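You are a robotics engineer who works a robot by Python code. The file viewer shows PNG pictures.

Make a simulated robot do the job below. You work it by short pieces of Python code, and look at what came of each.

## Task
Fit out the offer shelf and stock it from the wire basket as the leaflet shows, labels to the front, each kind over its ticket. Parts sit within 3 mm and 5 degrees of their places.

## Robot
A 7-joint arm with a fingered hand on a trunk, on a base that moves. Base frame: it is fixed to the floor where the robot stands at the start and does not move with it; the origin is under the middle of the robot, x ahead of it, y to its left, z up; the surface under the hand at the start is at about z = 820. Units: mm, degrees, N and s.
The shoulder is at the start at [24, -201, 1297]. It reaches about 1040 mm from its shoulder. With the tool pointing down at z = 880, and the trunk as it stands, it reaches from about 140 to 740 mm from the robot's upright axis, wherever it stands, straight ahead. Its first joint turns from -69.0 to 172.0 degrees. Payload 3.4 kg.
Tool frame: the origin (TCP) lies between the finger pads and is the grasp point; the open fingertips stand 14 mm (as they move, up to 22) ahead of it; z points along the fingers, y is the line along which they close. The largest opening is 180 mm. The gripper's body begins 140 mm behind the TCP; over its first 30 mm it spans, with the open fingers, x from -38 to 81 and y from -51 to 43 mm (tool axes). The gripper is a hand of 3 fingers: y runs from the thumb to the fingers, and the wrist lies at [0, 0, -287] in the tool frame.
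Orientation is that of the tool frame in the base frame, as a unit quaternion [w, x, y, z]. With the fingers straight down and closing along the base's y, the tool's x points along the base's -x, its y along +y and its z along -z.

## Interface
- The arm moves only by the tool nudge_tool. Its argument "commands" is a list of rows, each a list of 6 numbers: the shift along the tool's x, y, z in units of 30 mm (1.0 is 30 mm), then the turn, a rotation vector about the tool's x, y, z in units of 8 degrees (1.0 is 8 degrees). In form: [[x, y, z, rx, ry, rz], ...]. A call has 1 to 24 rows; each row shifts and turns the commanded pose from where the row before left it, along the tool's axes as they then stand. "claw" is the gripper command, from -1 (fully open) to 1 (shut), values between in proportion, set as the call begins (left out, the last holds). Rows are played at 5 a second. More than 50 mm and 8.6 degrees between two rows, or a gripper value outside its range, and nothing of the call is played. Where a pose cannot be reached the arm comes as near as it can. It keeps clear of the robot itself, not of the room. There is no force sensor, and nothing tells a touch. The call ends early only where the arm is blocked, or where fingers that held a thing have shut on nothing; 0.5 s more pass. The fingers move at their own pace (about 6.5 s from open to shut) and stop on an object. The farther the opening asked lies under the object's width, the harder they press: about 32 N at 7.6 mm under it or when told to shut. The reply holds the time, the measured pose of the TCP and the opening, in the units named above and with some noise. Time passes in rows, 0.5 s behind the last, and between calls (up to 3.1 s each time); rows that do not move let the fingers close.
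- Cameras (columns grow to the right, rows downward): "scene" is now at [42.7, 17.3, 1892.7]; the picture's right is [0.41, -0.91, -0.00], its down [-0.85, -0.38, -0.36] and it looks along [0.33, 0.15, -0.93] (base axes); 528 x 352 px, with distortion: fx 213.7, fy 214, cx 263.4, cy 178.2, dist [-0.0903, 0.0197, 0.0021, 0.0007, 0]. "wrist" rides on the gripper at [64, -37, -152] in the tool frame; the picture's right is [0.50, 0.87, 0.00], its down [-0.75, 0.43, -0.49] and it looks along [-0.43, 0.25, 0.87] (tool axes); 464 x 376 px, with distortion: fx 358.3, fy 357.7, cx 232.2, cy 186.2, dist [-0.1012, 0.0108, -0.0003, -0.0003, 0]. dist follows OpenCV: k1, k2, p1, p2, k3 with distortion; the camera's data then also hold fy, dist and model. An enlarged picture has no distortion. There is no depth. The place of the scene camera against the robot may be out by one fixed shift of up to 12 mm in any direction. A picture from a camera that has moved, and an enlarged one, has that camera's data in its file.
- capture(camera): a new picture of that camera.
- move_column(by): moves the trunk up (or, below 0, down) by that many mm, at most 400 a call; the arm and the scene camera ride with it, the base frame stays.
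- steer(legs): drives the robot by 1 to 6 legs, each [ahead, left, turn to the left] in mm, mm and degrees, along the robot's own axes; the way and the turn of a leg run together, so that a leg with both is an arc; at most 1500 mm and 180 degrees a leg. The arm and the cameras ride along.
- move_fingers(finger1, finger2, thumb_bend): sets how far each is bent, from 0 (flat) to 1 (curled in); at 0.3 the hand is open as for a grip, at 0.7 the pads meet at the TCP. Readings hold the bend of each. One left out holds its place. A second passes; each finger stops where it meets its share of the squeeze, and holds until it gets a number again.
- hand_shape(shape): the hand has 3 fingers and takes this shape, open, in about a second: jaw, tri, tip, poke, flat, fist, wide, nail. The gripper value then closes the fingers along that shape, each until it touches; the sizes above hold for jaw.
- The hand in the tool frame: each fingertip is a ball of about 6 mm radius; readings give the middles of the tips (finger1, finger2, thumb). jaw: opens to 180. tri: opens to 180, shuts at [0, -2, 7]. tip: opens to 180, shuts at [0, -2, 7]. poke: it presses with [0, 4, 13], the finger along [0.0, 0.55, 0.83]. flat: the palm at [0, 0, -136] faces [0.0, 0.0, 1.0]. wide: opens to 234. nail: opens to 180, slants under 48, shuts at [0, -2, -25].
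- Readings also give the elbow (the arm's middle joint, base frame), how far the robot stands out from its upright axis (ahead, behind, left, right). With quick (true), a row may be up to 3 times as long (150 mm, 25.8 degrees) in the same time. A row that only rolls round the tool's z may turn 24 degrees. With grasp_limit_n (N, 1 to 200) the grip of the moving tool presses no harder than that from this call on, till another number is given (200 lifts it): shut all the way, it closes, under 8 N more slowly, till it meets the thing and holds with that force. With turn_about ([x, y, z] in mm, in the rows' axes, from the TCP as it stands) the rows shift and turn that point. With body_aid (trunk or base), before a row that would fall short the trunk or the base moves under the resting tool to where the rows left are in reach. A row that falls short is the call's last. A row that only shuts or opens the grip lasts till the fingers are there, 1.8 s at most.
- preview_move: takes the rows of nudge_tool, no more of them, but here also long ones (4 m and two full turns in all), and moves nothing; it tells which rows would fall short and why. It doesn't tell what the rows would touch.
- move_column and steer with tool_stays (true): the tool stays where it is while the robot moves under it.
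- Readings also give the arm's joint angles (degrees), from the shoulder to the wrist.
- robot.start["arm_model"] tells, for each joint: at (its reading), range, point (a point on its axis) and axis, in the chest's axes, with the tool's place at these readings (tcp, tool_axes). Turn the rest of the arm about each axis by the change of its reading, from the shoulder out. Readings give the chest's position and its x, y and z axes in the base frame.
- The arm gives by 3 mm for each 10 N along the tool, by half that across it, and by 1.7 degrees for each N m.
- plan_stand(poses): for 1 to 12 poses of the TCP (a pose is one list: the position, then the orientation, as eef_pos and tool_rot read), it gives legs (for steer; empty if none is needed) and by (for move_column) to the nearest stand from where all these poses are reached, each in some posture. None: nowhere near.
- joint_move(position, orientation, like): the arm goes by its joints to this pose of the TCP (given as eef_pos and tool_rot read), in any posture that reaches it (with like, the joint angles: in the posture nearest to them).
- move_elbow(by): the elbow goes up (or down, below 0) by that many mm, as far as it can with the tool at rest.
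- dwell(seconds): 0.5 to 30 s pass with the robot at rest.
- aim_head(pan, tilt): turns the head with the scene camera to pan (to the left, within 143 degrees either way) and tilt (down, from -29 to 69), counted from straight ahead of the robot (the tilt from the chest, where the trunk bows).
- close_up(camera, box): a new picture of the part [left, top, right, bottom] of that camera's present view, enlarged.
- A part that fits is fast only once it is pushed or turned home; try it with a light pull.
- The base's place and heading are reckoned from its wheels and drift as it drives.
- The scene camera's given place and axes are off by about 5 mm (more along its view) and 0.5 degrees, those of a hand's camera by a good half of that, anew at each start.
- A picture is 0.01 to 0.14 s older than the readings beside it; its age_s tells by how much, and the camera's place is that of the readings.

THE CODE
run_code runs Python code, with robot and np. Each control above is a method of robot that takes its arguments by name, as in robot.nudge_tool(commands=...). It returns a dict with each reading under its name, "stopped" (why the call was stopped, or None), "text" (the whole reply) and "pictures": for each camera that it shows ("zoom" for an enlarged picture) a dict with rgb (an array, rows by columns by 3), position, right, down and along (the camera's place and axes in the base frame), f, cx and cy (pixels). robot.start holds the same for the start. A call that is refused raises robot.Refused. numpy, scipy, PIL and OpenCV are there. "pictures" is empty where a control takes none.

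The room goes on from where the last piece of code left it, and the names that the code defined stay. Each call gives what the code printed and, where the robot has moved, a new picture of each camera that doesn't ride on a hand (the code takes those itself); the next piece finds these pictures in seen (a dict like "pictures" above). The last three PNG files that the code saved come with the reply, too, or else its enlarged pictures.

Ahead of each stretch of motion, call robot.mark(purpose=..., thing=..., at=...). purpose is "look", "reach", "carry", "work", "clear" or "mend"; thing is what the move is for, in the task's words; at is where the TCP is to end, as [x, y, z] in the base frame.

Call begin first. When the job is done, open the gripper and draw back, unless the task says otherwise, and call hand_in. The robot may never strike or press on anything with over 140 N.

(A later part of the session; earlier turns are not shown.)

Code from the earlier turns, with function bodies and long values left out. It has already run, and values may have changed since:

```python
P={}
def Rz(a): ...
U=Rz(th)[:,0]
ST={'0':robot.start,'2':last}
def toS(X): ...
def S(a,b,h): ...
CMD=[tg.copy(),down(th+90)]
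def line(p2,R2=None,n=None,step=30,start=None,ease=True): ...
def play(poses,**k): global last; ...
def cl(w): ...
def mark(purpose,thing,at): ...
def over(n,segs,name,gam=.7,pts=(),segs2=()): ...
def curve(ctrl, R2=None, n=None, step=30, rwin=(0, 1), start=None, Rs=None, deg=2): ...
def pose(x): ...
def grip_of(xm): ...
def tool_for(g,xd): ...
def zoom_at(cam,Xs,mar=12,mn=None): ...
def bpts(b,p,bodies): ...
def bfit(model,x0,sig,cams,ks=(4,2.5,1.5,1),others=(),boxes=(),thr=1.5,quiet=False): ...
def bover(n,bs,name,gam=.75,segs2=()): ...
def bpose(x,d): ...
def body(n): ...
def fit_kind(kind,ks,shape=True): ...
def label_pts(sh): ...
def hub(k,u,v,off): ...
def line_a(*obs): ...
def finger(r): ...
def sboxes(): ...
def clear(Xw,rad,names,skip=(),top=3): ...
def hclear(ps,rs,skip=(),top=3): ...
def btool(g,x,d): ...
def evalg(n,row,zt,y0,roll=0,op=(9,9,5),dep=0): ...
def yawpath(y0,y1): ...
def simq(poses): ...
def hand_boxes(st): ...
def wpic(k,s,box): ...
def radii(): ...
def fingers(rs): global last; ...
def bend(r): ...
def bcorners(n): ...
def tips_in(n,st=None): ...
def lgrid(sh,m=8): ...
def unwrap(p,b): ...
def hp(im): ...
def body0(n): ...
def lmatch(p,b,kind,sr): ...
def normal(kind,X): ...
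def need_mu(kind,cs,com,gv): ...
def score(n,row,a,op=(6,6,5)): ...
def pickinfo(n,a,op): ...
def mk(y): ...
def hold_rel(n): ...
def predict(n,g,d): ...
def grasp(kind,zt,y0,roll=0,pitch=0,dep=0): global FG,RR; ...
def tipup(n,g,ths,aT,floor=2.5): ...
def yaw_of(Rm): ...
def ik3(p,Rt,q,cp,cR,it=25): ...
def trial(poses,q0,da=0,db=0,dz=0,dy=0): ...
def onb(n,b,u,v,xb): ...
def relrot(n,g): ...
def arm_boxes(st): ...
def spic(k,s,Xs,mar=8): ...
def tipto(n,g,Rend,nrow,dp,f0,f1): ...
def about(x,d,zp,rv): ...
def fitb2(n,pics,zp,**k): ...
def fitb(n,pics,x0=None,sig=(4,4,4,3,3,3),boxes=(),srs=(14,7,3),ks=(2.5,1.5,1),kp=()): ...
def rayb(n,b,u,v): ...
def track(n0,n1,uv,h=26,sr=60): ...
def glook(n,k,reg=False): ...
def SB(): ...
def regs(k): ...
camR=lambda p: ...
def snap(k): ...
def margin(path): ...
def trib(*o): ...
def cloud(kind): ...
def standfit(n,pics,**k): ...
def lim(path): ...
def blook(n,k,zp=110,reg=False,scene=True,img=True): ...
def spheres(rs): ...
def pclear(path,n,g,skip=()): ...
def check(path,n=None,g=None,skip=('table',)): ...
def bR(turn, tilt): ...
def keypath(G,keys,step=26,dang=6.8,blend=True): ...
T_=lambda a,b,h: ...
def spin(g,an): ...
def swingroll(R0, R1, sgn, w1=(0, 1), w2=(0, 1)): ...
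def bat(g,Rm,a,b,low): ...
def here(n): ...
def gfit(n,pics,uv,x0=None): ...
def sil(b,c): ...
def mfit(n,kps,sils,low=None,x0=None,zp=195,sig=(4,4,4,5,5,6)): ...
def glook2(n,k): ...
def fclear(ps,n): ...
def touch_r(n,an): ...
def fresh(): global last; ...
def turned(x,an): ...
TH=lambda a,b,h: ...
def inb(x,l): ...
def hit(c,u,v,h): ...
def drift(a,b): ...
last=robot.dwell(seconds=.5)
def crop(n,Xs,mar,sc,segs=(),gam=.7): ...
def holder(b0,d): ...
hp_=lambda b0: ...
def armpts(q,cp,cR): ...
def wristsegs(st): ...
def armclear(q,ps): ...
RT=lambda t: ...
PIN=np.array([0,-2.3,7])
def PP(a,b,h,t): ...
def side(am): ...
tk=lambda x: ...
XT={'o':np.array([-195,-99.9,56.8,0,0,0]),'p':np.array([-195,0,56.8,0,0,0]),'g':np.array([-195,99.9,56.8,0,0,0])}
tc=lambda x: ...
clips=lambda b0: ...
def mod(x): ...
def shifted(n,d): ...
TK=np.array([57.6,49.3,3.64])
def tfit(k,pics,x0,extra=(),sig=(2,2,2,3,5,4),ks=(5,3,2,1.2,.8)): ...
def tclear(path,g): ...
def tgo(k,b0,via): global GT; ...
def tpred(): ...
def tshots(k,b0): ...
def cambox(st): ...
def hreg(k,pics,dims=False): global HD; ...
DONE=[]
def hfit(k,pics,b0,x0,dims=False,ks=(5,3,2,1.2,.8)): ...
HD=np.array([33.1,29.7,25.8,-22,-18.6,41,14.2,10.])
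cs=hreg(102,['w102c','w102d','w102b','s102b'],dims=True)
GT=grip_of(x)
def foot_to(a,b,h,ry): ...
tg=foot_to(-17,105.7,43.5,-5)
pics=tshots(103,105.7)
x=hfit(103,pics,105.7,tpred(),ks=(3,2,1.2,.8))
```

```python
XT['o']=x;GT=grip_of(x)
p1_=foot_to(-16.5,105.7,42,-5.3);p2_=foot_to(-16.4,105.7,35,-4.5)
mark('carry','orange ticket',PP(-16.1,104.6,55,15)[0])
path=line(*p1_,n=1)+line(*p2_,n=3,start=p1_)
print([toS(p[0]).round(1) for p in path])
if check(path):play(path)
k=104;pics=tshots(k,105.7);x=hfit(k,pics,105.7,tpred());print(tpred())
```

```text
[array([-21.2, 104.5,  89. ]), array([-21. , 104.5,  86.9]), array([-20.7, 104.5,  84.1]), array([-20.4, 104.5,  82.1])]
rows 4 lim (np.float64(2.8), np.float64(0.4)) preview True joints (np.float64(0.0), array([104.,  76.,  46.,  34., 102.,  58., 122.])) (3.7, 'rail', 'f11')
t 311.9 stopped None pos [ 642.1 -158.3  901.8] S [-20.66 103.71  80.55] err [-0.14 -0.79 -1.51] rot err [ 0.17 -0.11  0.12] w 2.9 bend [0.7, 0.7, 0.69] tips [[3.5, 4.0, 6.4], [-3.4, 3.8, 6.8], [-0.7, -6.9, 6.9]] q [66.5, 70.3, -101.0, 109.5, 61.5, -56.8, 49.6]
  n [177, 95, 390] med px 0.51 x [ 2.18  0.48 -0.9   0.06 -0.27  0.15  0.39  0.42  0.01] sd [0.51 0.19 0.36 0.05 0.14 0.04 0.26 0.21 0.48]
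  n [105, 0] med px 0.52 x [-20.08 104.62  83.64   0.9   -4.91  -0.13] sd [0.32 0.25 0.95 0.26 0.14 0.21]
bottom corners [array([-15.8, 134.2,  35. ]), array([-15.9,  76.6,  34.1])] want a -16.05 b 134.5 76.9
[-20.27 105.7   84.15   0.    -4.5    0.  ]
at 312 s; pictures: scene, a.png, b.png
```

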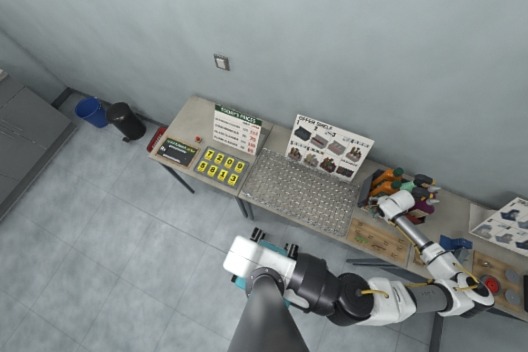

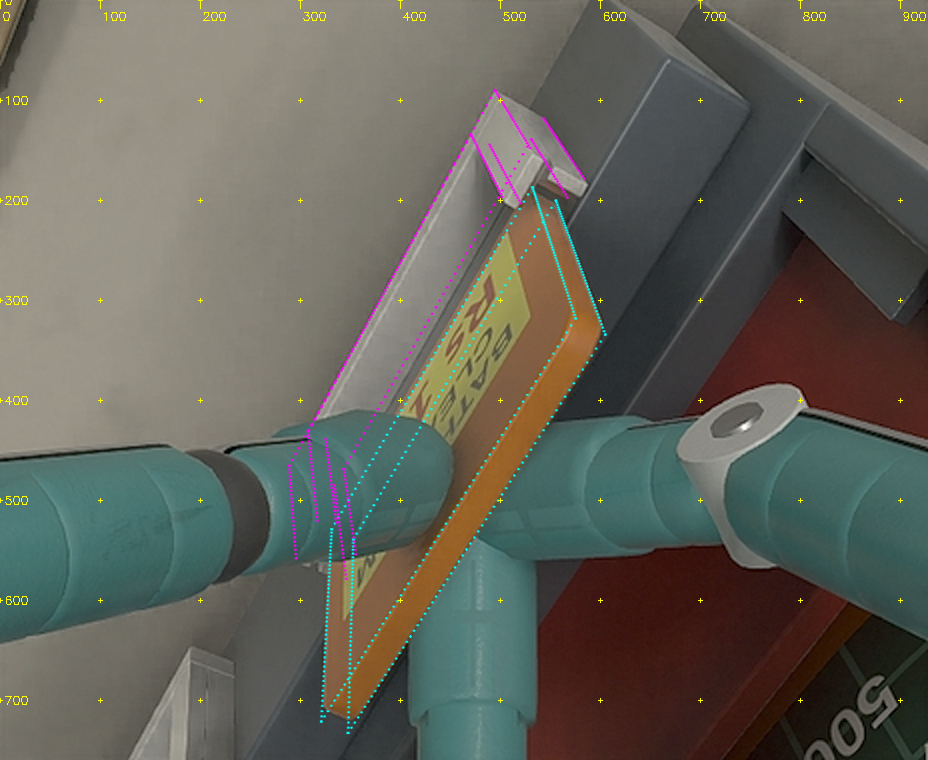

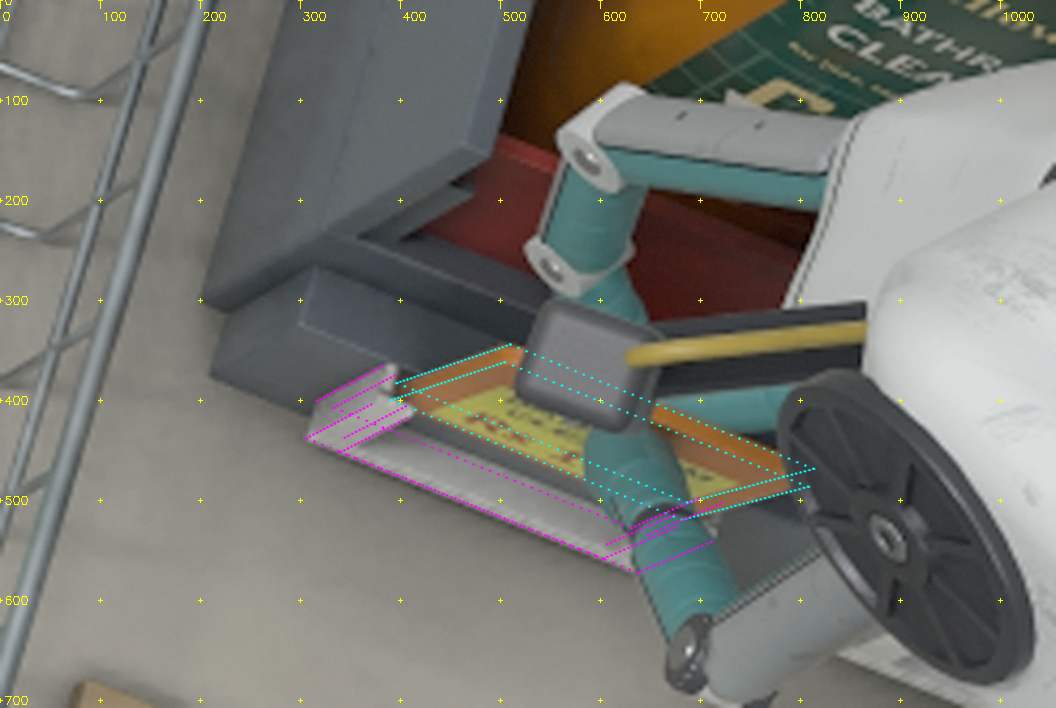

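```python
from PIL import Image
z=zoom_at('wrist',np.array([S(-22,126,25),S(-13,140,50),S(-22,140,25),S(-13,126,50)]),10)
Image.fromarray(z['rgb']).save('a.png')
z=zoom_at('wrist',np.array([S(-22,71,25),S(-13,85,50),S(-22,85,25),S(-13,71,50)]),10)
Image.fromarray(z['rgb']).save('b.png')
print(toS(CMD[0]+CMD[1]@PIN), np.degrees(np.arcsin(CMD[1][:,2]@U)))
for t in (12,13,14,15,16,17,18):
    for h in (70,62,55):
        print(t,h,hclear(PP(-16.1,104.6,h,t),None))
```

```text
[-21.68 104.43  74.8 ] 8.53693134593715
12 70 [(0.4, 'rail', 'f11'), (9.7, 'base', 'f12'), (9.7, 'divL', 'f21')]
12 62 [(0.4, 'rail', 'f11'), (4.4, 'base', 'f12'), (8.3, 'divL', 'f21')]
12 55 [(0.4, 'rail', 'f11'), (1.8, 'base', 'f12'), (6.1, 'wallL', 'f11')]
13 70 [(1.0, 'rail', 'f11'), (9.8, 'base', 'f12'), (10.6, 'divL', 'f21')]
13 62 [(1.0, 'rail', 'f11'), (4.5, 'base', 'f12'), (8.7, 'wallL', 'f11')]
13 55 [(1.0, 'rail', 'f11'), (2.0, 'base', 'f12'), (6.6, 'wallL', 'f11')]
14 70 [(1.5, 'rail', 'f11'), (9.9, 'base', 'f12'), (11.4, 'wallL', 'f11')]
14 62 [(1.5, 'rail', 'f11'), (4.6, 'base', 'f12'), (9.1, 'wallL', 'f11')]
14 55 [(1.5, 'rail', 'f11'), (2.2, 'base', 'f12'), (7.1, 'wallL', 'f11')]
15 70 [(2.1, 'rail', 'f11'), (10.0, 'base', 'f12'), (11.8, 'wallL', 'f11')]
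15 62 [(2.1, 'rail', 'f11'), (4.6, 'base', 'f12'), (9.6, 'wallL', 'f11')]
15 55 [(2.1, 'rail', 'f11'), (2.3, 'base', 'f12'), (7.6, 'bar', 'th2')]
16 70 [(2.7, 'rail', 'f11'), (10.1, 'base', 'f12'), (12.1, 'wallL', 'f11')]
16 62 [(2.7, 'rail', 'f11'), (4.7, 'base', 'f12'), (10.1, 'wallL', 'f11')]
16 55 [(2.5, 'base', 'f12'), (2.7, 'rail', 'f11'), (7.5, 'bar', 'th2')]
17 70 [(3.2, 'rail', 'f11'), (10.2, 'base', 'f12'), (12.5, 'wallL', 'f11')]
17 62 [(3.2, 'rail', 'f11'), (4.8, 'base', 'f12'), (10.6, 'wallL', 'f11')]
17 55 [(2.6, 'base', 'f12'), (3.2, 'rail', 'f11'), (7.4, 'bar', 'th2')]
18 70 [(3.8, 'rail', 'f11'), (10.3, 'base', 'f12'), (13.0, 'wallL', 'f11')]
18 62 [(3.8, 'rail', 'f11'), (4.9, 'base', 'f12'), (11.1, 'wallL', 'f11')]
18 55 [(2.8, 'base', 'f12'), (3.8, 'rail', 'f11'), (7.3, 'bar', 'th2')]
at 312 s; pictures: a.png, b.png
```

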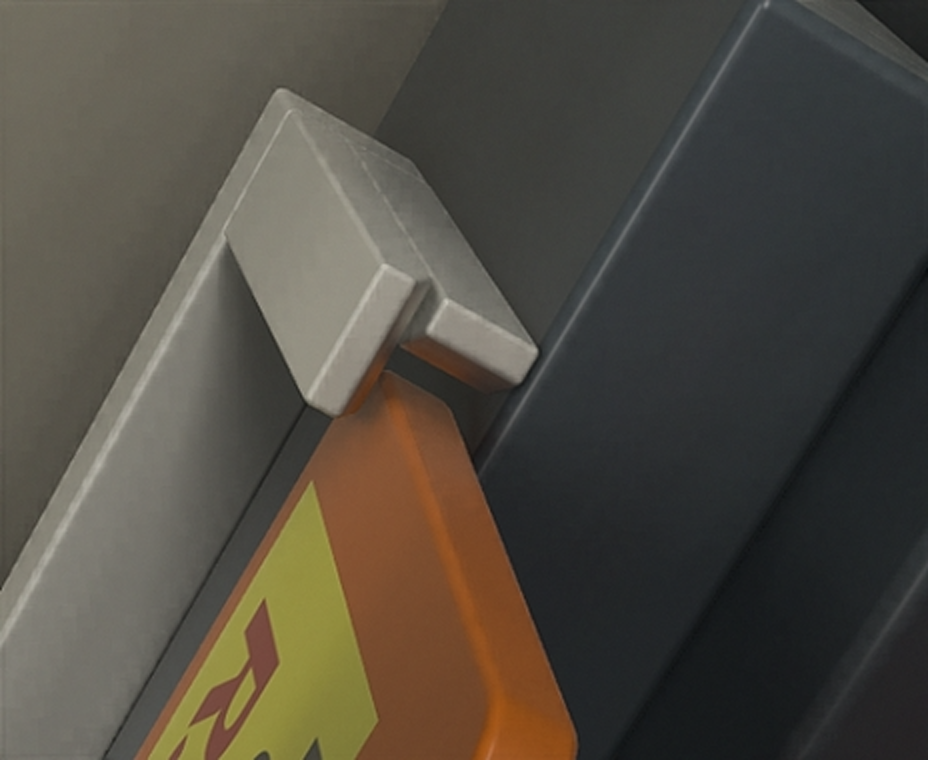

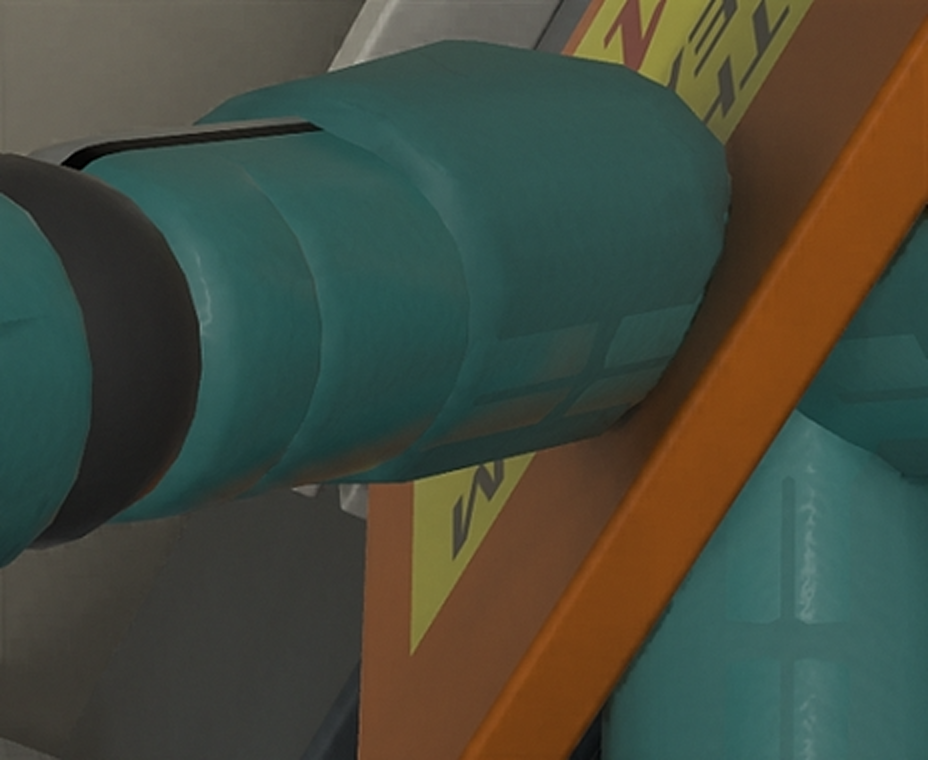

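```python
tg=PP(-19.0,104.9,55,13.5)
path=curve([PP(-19.8,104.8,66,12)[0],tg[0]],tg[1],n=6)
print([toS(p[0]+p[1]@PIN).round(1) for p in path])
if check(path):play(path)
k=105;GT=grip_of([-17,105.5,64,0,-2,0]);pics=tshots(k,105.7);x=hfit(k,pics,105.7,tpred());print(tpred())
```

```text
[array([-21.2, 104.5,  71.9]), array([-20.6, 104.6,  68.4]), array([-20.1, 104.7,  64.9]), array([-19.6, 104.8,  61.4]), array([-19.2, 104.9,  57.9]), array([-19. , 104.9,  55. ])]
rows 6 lim (np.float64(3.5), np.float64(1.1)) preview True joints (np.float64(0.0), array([104.,  76.,  46.,  35., 103.,  59., 119.])) (3.3, 'rail', 'f11')
t 314.0 stopped None pos [ 644.2 -156.4  883.3] S [-18.39 105.4   62.05] err [-0.04  0.5  -0.29] rot err [0.13 0.33 0.11] w 3.1 bend [0.7, 0.7, 0.69] tips [[3.5, 4.0, 6.4], [-3.4, 3.8, 6.8], [-0.7, -6.9, 6.9]] q [62.5, 71.3, -101.6, 109.5, 53.7, -49.8, 52.9]
  n [81, 82, 281] med px 0.53 x [ 1.27 -0.19 -1.48  0.12 -0.23  0.19 -0.03  0.35 -0.04] sd [0.56 0.22 0.38 0.06 0.18 0.06 0.31 0.21 0.48]
  n [80, 0] med px 0.52 x [-18.25 105.35  71.02   2.06  -0.94   0.99] sd [0.43 0.28 0.91 0.42 0.21 0.31]
bottom corners [array([-18. , 135.9,  22.8]), array([-16.9,  78.4,  20.7])] want a -16.05 b 134.5 76.9
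[-17.  105.5  64.    0.   -2.   -0. ]
at 314 s; pictures: scene, a.png, b.png
```

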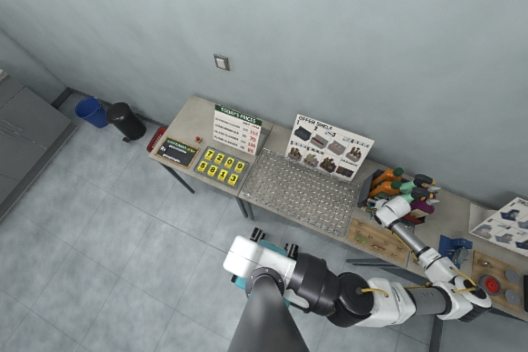

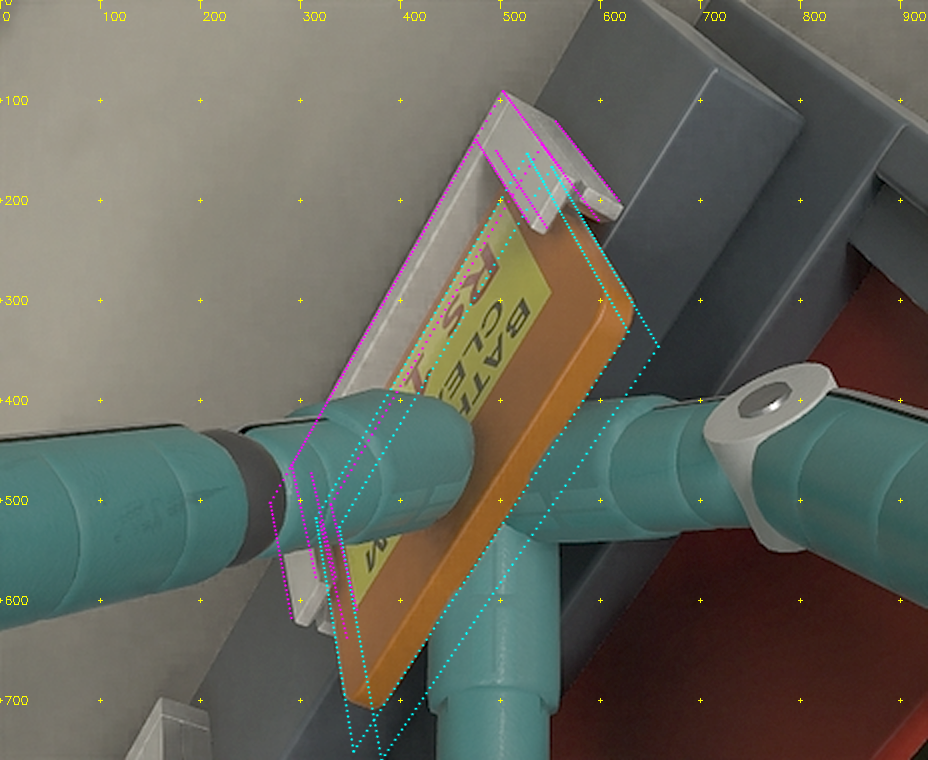

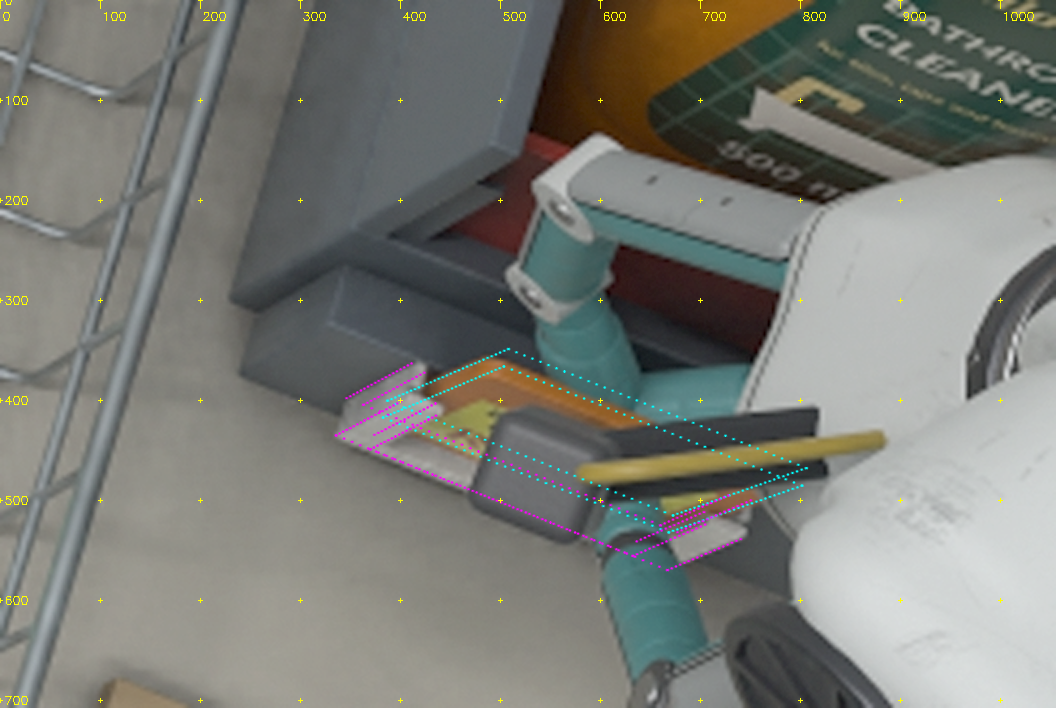

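```python
x=hfit(k,pics,105.7,tpred(),ks=(1.5,1,.7,.5))
z=zoom_at('wrist',np.array([S(-22,112,5),S(-13,140,45),S(-22,140,5),S(-13,112,45)]),6)
Image.fromarray(z['rgb']).save('c.png')
```

```text
n [81, 82, 281] med px 0.53 x [ 1.27 -0.19 -1.48  0.12 -0.23  0.19 -0.03  0.35 -0.04] sd [0.56 0.22 0.38 0.06 0.18 0.06 0.31 0.21 0.48]
  n [77, 0] med px 0.52 x [-18.48 105.76  64.82   0.17  -4.     0.55] sd [0.32 0.19 0.72 0.4  0.15 0.24]
bottom corners [array([-15.3, 134.7,  15.7]), array([-14.8,  77.1,  15.6])] want a -16.05 b 134.5 76.9
at 314 s; pictures: a.png, b.png, c.png
```

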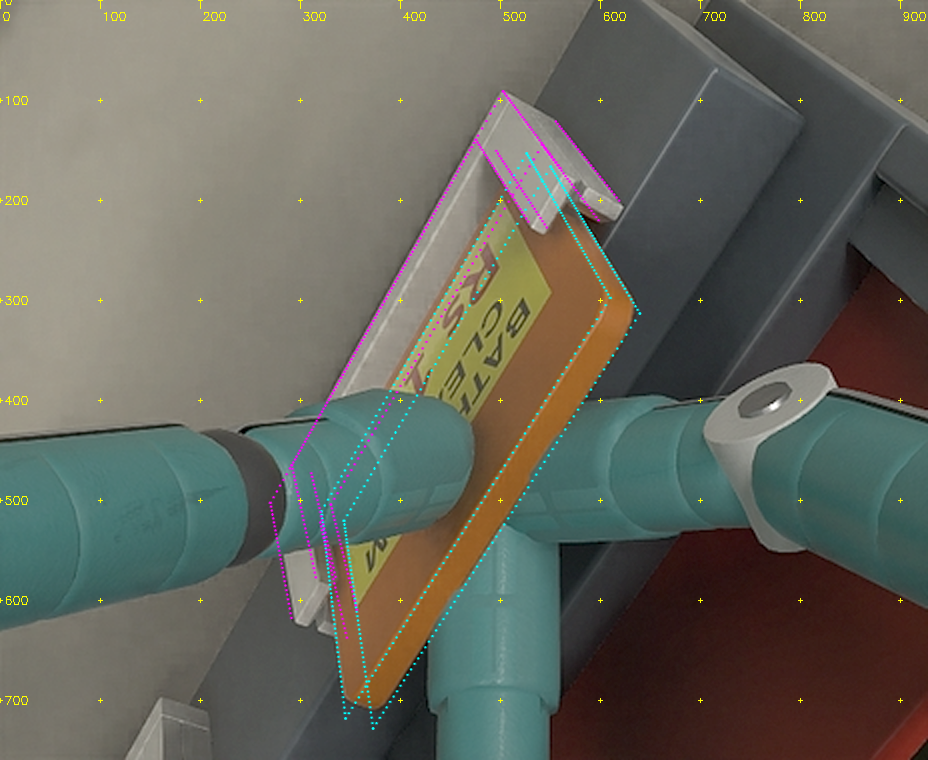

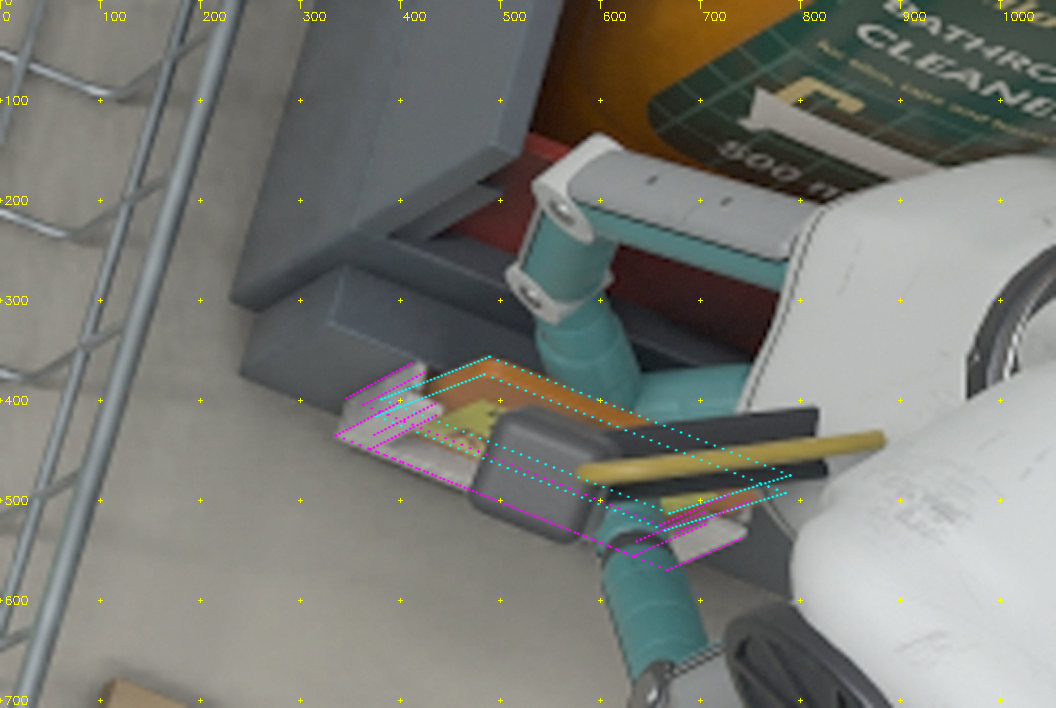

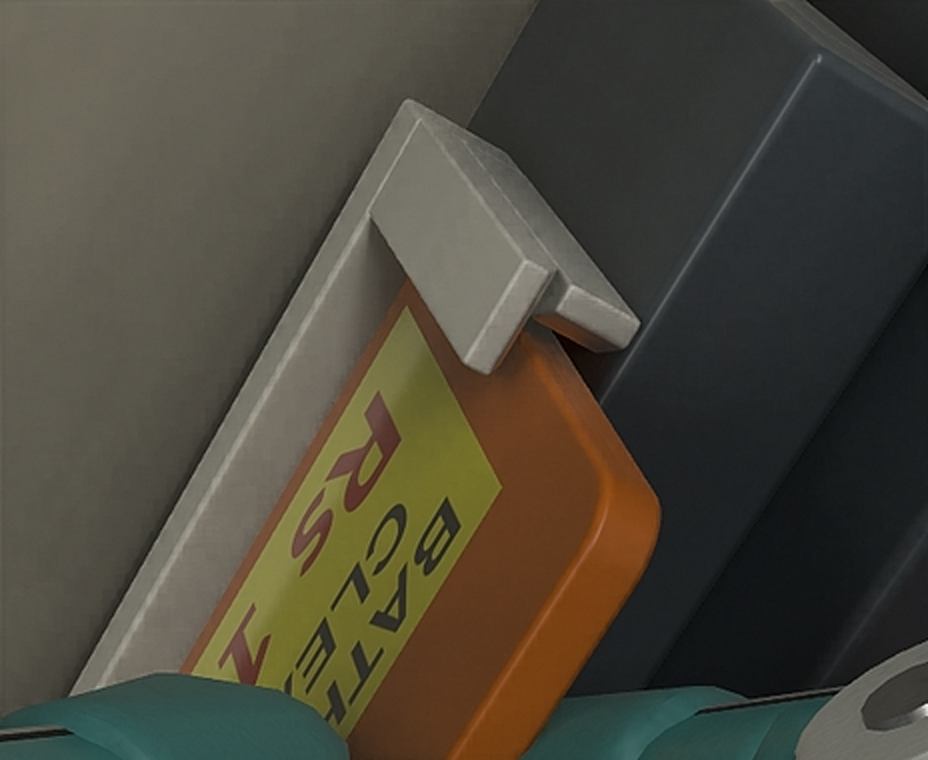

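```python
tg=PP(-18.5,104.9,50.5,13.5);print(hclear(PP(-17.3,104.9,50.5,13.5),None))
mark('work','orange ticket',tg[0])
path=line(*tg,n=3)
if check(path):play(path)
k=106;GT=grip_of([-17.7,105.7,62,0,-3,0]);pics=tshots(k,105.7);x=hfit(k,pics,105.7,tpred(),ks=(1.5,1,.7,.5))
z=zoom_at('wrist',np.array([S(-22,112,5),S(-13,140,45),S(-22,140,5),S(-13,112,45)]),6)
Image.fromarray(z['rgb']).save('c.png')
```

```text
[(2.2, 'base', 'f12'), (2.5, 'rail', 'f11'), (3.8, 'bar', 'f22')]
rows 3 lim (np.float64(1.8), np.float64(0.0)) preview True joints (np.float64(0.0), array([108.,  76.,  46.,  35., 111.,  66., 119.])) (3.3, 'base', 'f12')
t 314.8 stopped None pos [ 645.2 -157.5  881.9] S [-17.5  104.21  60.65] err [ 0.46 -0.65  2.81] rot err [0.2  0.09 0.28] w 3.3 bend [0.7, 0.7, 0.69] tips [[3.5, 4.0, 6.4], [-3.4, 3.8, 6.8], [-0.2, -7.3, 5.5]] q [62.3, 71.0, -101.5, 109.1, 53.7, -49.6, 52.9]
  n [75, 85, 325] med px 0.51 x [ 1.22  0.71 -0.76  0.09 -0.26  0.05  0.24  0.42 -0.01] sd [0.57 0.2  0.36 0.06 0.18 0.05 0.31 0.22 0.48]
  n [60, 0] med px 0.79 x [-16.76 106.13  59.52  -0.91  -4.56   0.54] sd [0.66 0.39 1.71 0.76 0.24 0.55]
bottom corners [array([-13.1, 134.2,   9.9]), array([-12.6,  76.6,  10.8])] want a -16.05 b 134.5 76.9
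at 315 s; pictures: scene, a.png, b.png, c.png
```

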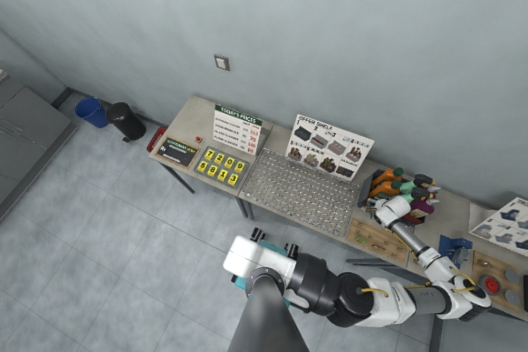

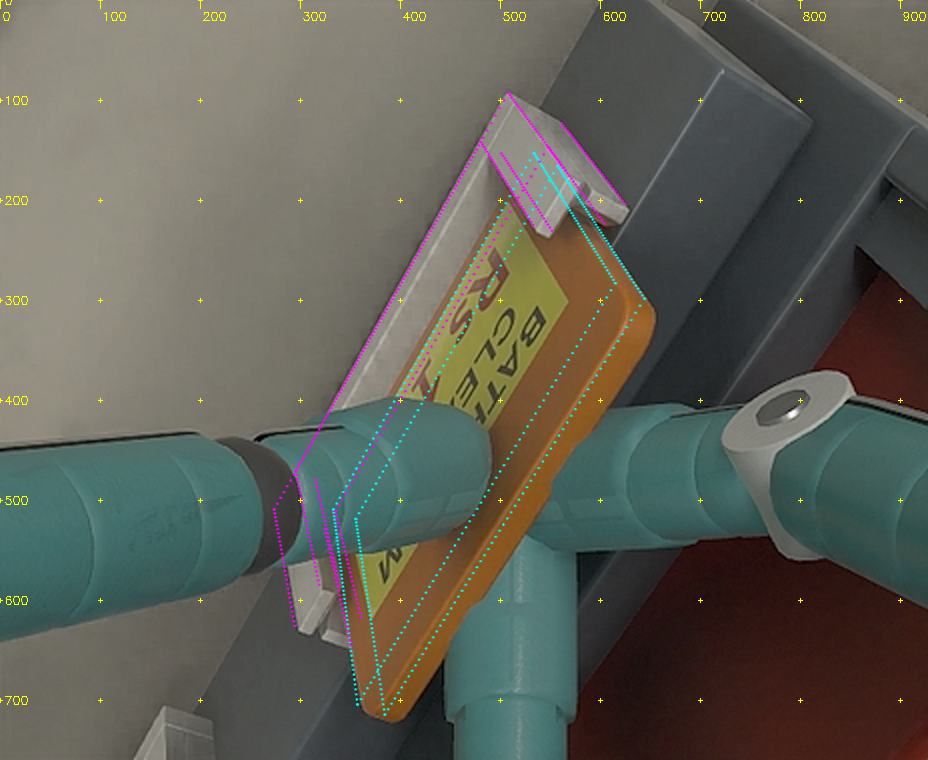

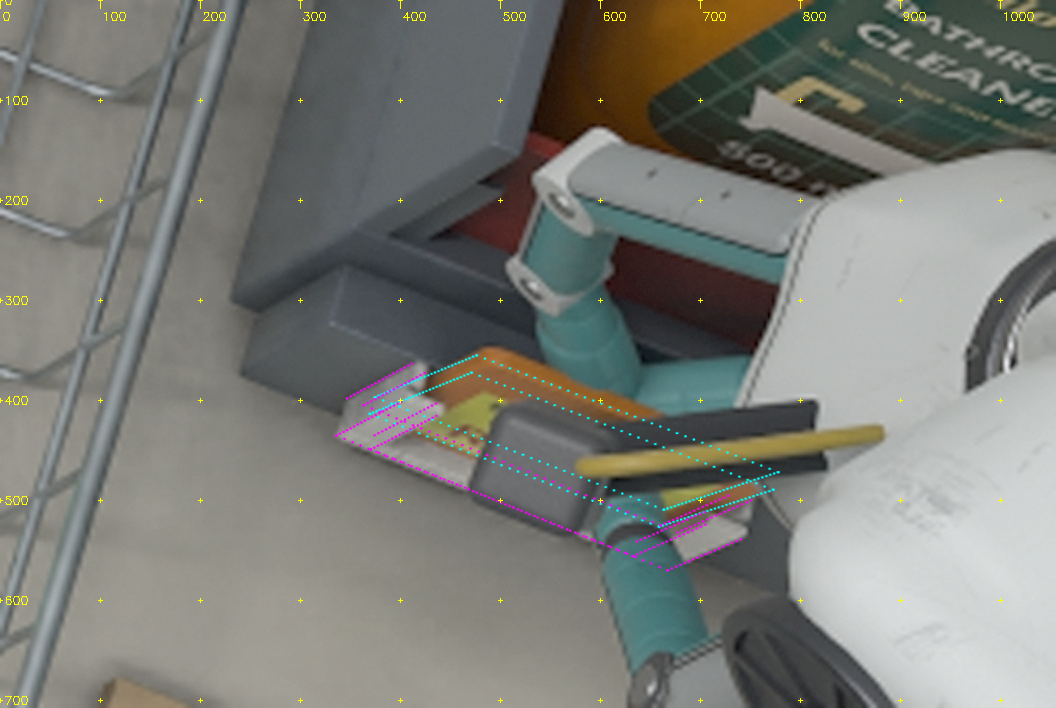

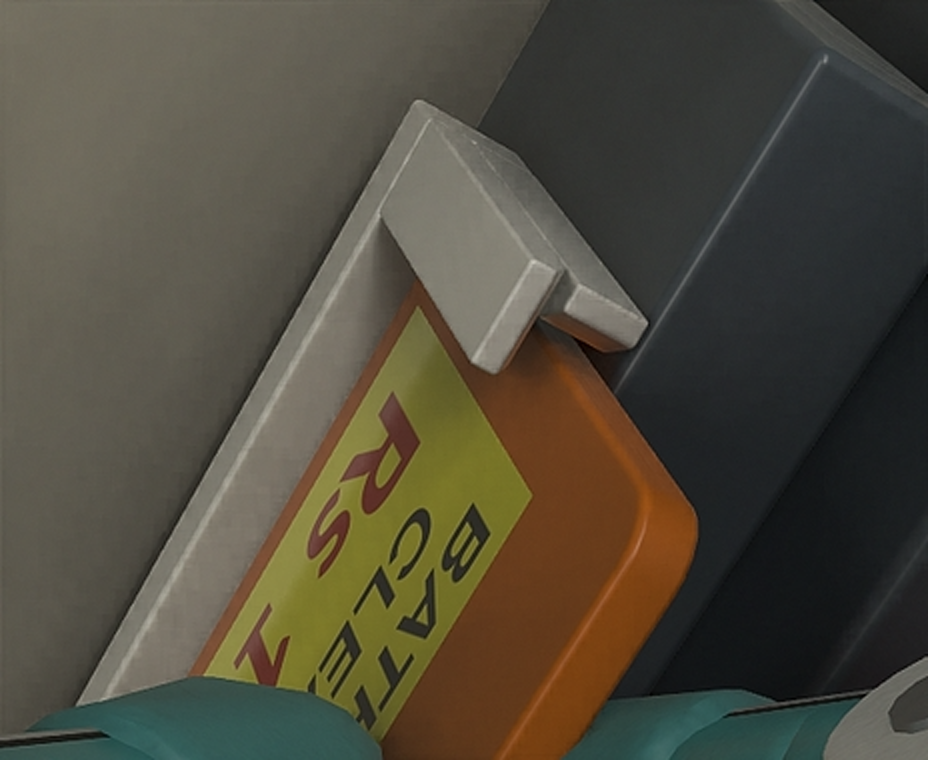

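```python
P['w106c']=z;z['occ']=hand_boxes(ST['106'])
cs=hreg(106,['w106b','s106b','w106c']);c=cs[2]
def rayS(c,u,v):
    d=c['along']+c['right']*(u-c['cx'])/c['f']+c['down']*(v-c['cy'])/c['f'];o=toS(c['position']);return o,toS(c['position']+d)-o
def at_a(c,u,v,a):o,d=rayS(c,u,v);return (o+d*(a-o[0])/d[0]).round(2)
def at_h(c,u,v,h):o,d=rayS(c,u,v);return (o+d*(h-o[2])/d[2]).round(2)
print(z['rgb'].shape,toS(c['position']))
for nm,uv in dict(bottom=(418,100),ledge=(430,120),ledge2=(380,217),ledge3=(200,530),liptop=(535,262),liptop2=(472,362)).items():print(nm,at_a(c,*uv,-21.77))
for uv in [(412,290),(300,480),(200,655)]:print([at_a(c,*uv,a) for a in(-17.1,-17.8,-18.6)])
Image.fromarray(z['rgb'][80:460,280:720]).resize((1100,950),Image.LANCZOS).save('a.png')
```

```text
n [74, 85, 32, 326] med px 0.51 x [ 1.27  0.72 -0.81  0.08 -0.24  0.06  0.23  0.41 -0.01] sd [0.52 0.19 0.31 0.06 0.17 0.04 0.31 0.22 0.48]
(760, 928, 3) [-86.49 165.53 198.61]
bottom [-21.77 138.97   9.66]
ledge [-21.77 138.82  13.69]
ledge2 [-21.77 132.01  14.54]
ledge3 [-21.77 107.27  14.09]
liptop [-21.77 138.86  41.46]
liptop2 [-21.77 132.05  41.03]
[array([-17.1 , 128.7 ,  14.07]), array([-17.8 , 129.08,  15.93]), array([-18.6 , 129.5 ,  18.06])]
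[array([-17.1 , 113.5 ,  13.75]), array([-17.8 , 114.03,  15.61]), array([-18.6 , 114.62,  17.74])]
[array([-17.1 ,  98.83,  13.99]), array([-17.8 ,  99.5 ,  15.85]), array([-18.6 , 100.27,  17.98])]
at 315 s; pictures: a.png
```

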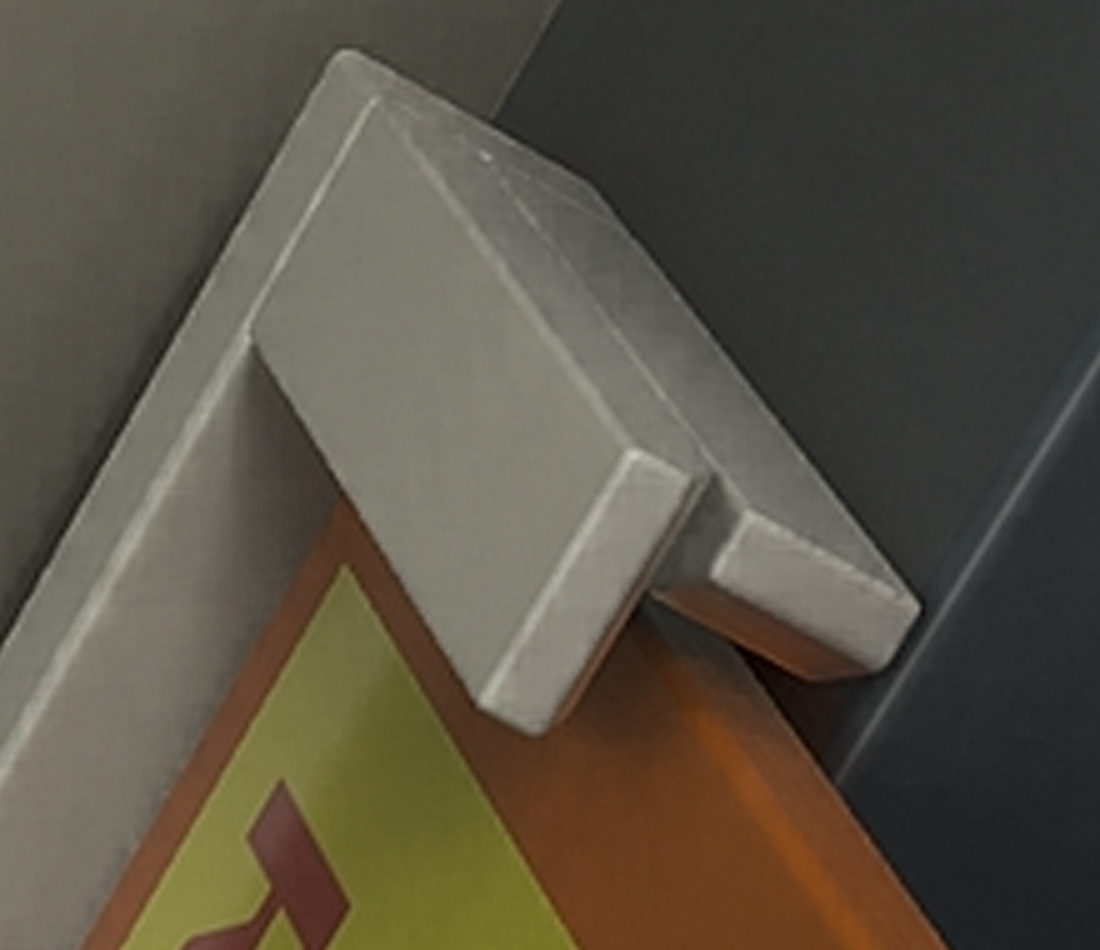

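```python
HD[6]=14.1
for kk in list(ST)[-10:]:print(kk,ST[kk]['width'],ST[kk]['bend'],ST[kk]['fingertips'])
```

```text
97 82.7 [0.62, 0.63, 0.39] [[18.2, 13.8, 7.7], [-17.8, 13.6, 7.4], [-0.3, -82.0, 6.3]]
98 82.7 [0.62, 0.63, 0.39] [[18.2, 13.8, 7.7], [-16.9, 12.8, 7.0], [-0.3, -82.0, 6.3]]
99 97.3 [0.56, 0.58, 0.34] [[31.9, 20.3, 6.2], [-29.0, 16.6, 6.9], [0.2, -88.2, 6.6]]
100 28.8 [0.64, 0.64, 0.64] [[17.2, 10.7, 5.8], [-17.9, 9.7, 6.9], [-0.3, -20.4, 7.1]]
101 2.9 [0.7, 0.7, 0.69] [[4.3, 3.9, 7.2], [-3.4, 3.8, 6.8], [-0.7, -6.9, 6.9]]
102 2.9 [0.7, 0.7, 0.69] [[3.5, 4.0, 6.4], [-3.4, 3.8, 6.8], [-0.7, -6.9, 6.9]]
103 2.9 [0.7, 0.7, 0.69] [[3.5, 4.0, 6.4], [-3.4, 3.8, 6.8], [-0.7, -6.9, 6.9]]
104 2.9 [0.7, 0.7, 0.69] [[3.5, 4.0, 6.4], [-3.4, 3.8, 6.8], [-0.7, -6.9, 6.9]]
105 3.1 [0.7, 0.7, 0.69] [[3.5, 4.0, 6.4], [-3.4, 3.8, 6.8], [-0.7, -6.9, 6.9]]
106 3.3 [0.7, 0.7, 0.69] [[3.5, 4.0, 6.4], [-3.4, 3.8, 6.8], [-0.2, -7.3, 5.5]]
at 315 s; pictures: none, as the robot has not moved
```

```python
for r in (5.5,8,10,12,14,17,20):
    print(r,[ (a,t,hclear(PP(a,105,54,t),[r,r,r],top=2)) for a,t in((-17.3,13.5),(-19,13.5),(-19,17))])
print([ (Rz(an).T@t).round(1) for an,t in zip((30,150,-90),np.array(ST['100']['fingertips']))])
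```

```text
5.5 [(-17.3, 13.5, [(3.4, 'rail', 'f21'), (3.9, 'base', 'f22')]), (-19, 13.5, [(5.1, 'rail', 'f21'), (5.6, 'base', 'f22')]), (-19, 17, [(6.1, 'base', 'f12'), (7.1, 'rail', 'f11')])]
8 [(-17.3, 13.5, [(2.4, 'rail', 'f21'), (2.9, 'base', 'f22')]), (-19, 13.5, [(4.1, 'rail', 'f21'), (4.5, 'base', 'f22')]), (-19, 17, [(5.0, 'base', 'f22'), (6.1, 'rail', 'f21')])]
10 [(-17.3, 13.5, [(1.6, 'rail', 'f21'), (2.1, 'base', 'f12')]), (-19, 13.5, [(3.3, 'rail', 'f21'), (3.7, 'base', 'f12')]), (-19, 17, [(4.3, 'base', 'f12'), (5.4, 'rail', 'f21')])]
12 [(-17.3, 13.5, [(0.8, 'rail', 'f21'), (1.3, 'base', 'f22')]), (-19, 13.5, [(2.5, 'rail', 'f21'), (2.9, 'base', 'f22')]), (-19, 17, [(3.5, 'base', 'f22'), (4.6, 'rail', 'f21')])]
14 [(-17.3, 13.5, [(0.1, 'rail', 'f11'), (0.5, 'base', 'f12')]), (-19, 13.5, [(1.8, 'rail', 'f11'), (2.1, 'base', 'f12')]), (-19, 17, [(2.8, 'base', 'f12'), (3.8, 'rail', 'f11')])]
17 [(-17.3, 13.5, [(-1.1, 'rail', 'f11'), (-0.4, 'base', 'f22')]), (-19, 13.5, [(0.6, 'rail', 'f11'), (0.7, 'wallL', 'f11')]), (-19, 17, [(1.8, 'base', 'f22'), (2.8, 'rail', 'f11')])]
20 [(-17.3, 13.5, [(-2.2, 'rail', 'f11'), (-1.8, 'wallL', 'f11')]), (-19, 13.5, [(-0.8, 'wallL', 'f11'), (-0.5, 'rail', 'f11')]), (-19, 17, [(0.4, 'base', 'f22'), (1.7, 'rail', 'f21')])]
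[array([20.2,  0.7,  5.8]), array([20.4,  0.5,  6.9]), array([20.4, -0.3,  7.1])]
at 315 s; pictures: none, as the robot has not moved
```

```python
rel=PP(-19.4,104.9,55,15);up_=PP(-19.0,104.9,76,14);pre=PP(-197.4,100.6,76,12)
mark('clear','orange ticket',up_[0])
play(line(*rel,n=2)+[rel],claw=cl(14))
if last['width']>9:
    play(line(*up_,n=2))
    XT['o']=np.array([-16,105.7,63.4,0,0,0.]);DONE.append('o')
    mark('reach','green ticket',PP(-197.4,100.6,48.7,12)[0])
    path=curve([PP(-19,104.9,98,13)[0],PP(-197.4,100.6,104,12)[0],pre[0]],pre[1],step=30)
    print(min(hclear(p,[20.3]*3,top=1)[0] for p in path))
    if check(path):play(path,claw=cl(26))
print(list(sboxes()))
```

```text
t 316.0 stopped None pos [ 646.  -156.4  882.8] S [-16.6  105.23  61.55] err [ 2.35  0.56 -0.81] rot err [0.3  0.29 0.14] w 14.8 bend [0.67, 0.67, 0.67] tips [[12.8, 6.9, 7.6], [-12.1, 7.2, 6.9], [-0.3, -14.2, 7.5]] q [61.5, 72.0, -101.5, 110.1, 51.1, -48.4, 54.5]
t 316.9 stopped None pos [ 645.  -157.1  903. ] S [-17.66 104.63  81.75] err [ 0.82 -0.19 -1.6 ] rot err [0.11 0.02 0.19] w 14.5 bend [0.67, 0.67, 0.67] tips [[12.8, 6.9, 7.6], [-12.1, 7.2, 6.9], [-0.3, -14.2, 7.5]] q [63.4, 72.9, -100.4, 112.0, 54.0, -51.5, 52.6]
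(12.8, 'wallL', 'f11')
rows 7 lim (np.float64(35.1), np.float64(0.4)) preview True joints (np.float64(0.0), array([106.,  55.,  42.,  11., 109.,  62., 109.])) (16.8, 'wallL', 'f11')
t 318.8 stopped None pos [ 468.7 -179.4  904.2] S [-195.29   99.46   82.95] err [ 1.42 -1.01 -0.38] rot err [-0.04  0.05  0.24] w 26.0 bend [0.64, 0.64, 0.64] tips [[16.7, 10.8, 6.9], [-17.6, 9.6, 8.0], [-0.1, -20.5, 6.5]] q [51.7, 91.7, -105.5, 132.5, 34.3, -46.8, 63.8]
['base', 'wallL', 'wallR', 'back', 'bar', 'rail', 'divL', 'divR', 'table', 'rimR', 'rimL', 'rimF', 'rimB']
at 319 s; pictures: scene
```

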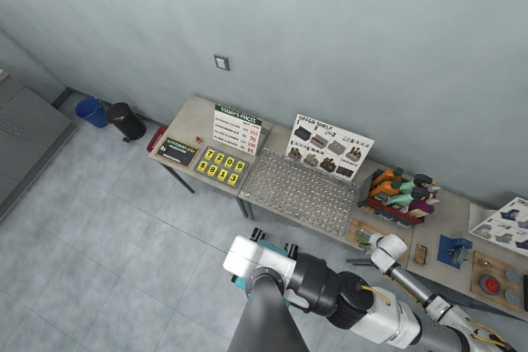

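```python
k=107;snap(k)
X=np.r_[tc(XT['o']),hp_(105.7)];spic(k,'o',X,4)
Xg=tc(XT['g']);P[f'w{k}b']=zoom_at('wrist',Xg,25);P[f'w{k}b']['occ']=hand_boxes(ST[str(k)]);spic(k,'b',Xg,3)
xg=tfit(k,[f'w{k}b',f's{k}b'],XT['g'],extra=clips(99.9),ks=(3,2,1.2,.8))
over(f's{k}o',tk(XT['o'])[0],'c.png',segs2=holder(105.7,HD)[0])
```

```text
n [43, 34] med px 0.53 x [-195.04   99.41   56.39   -0.17   -0.72    0.07    0.65   -0.61    0.64] sd [0.32 0.51 1.21 0.37 0.33 0.27 0.35 0.43 1.03]
at 319 s; pictures: a.png, b.png, c.png
```

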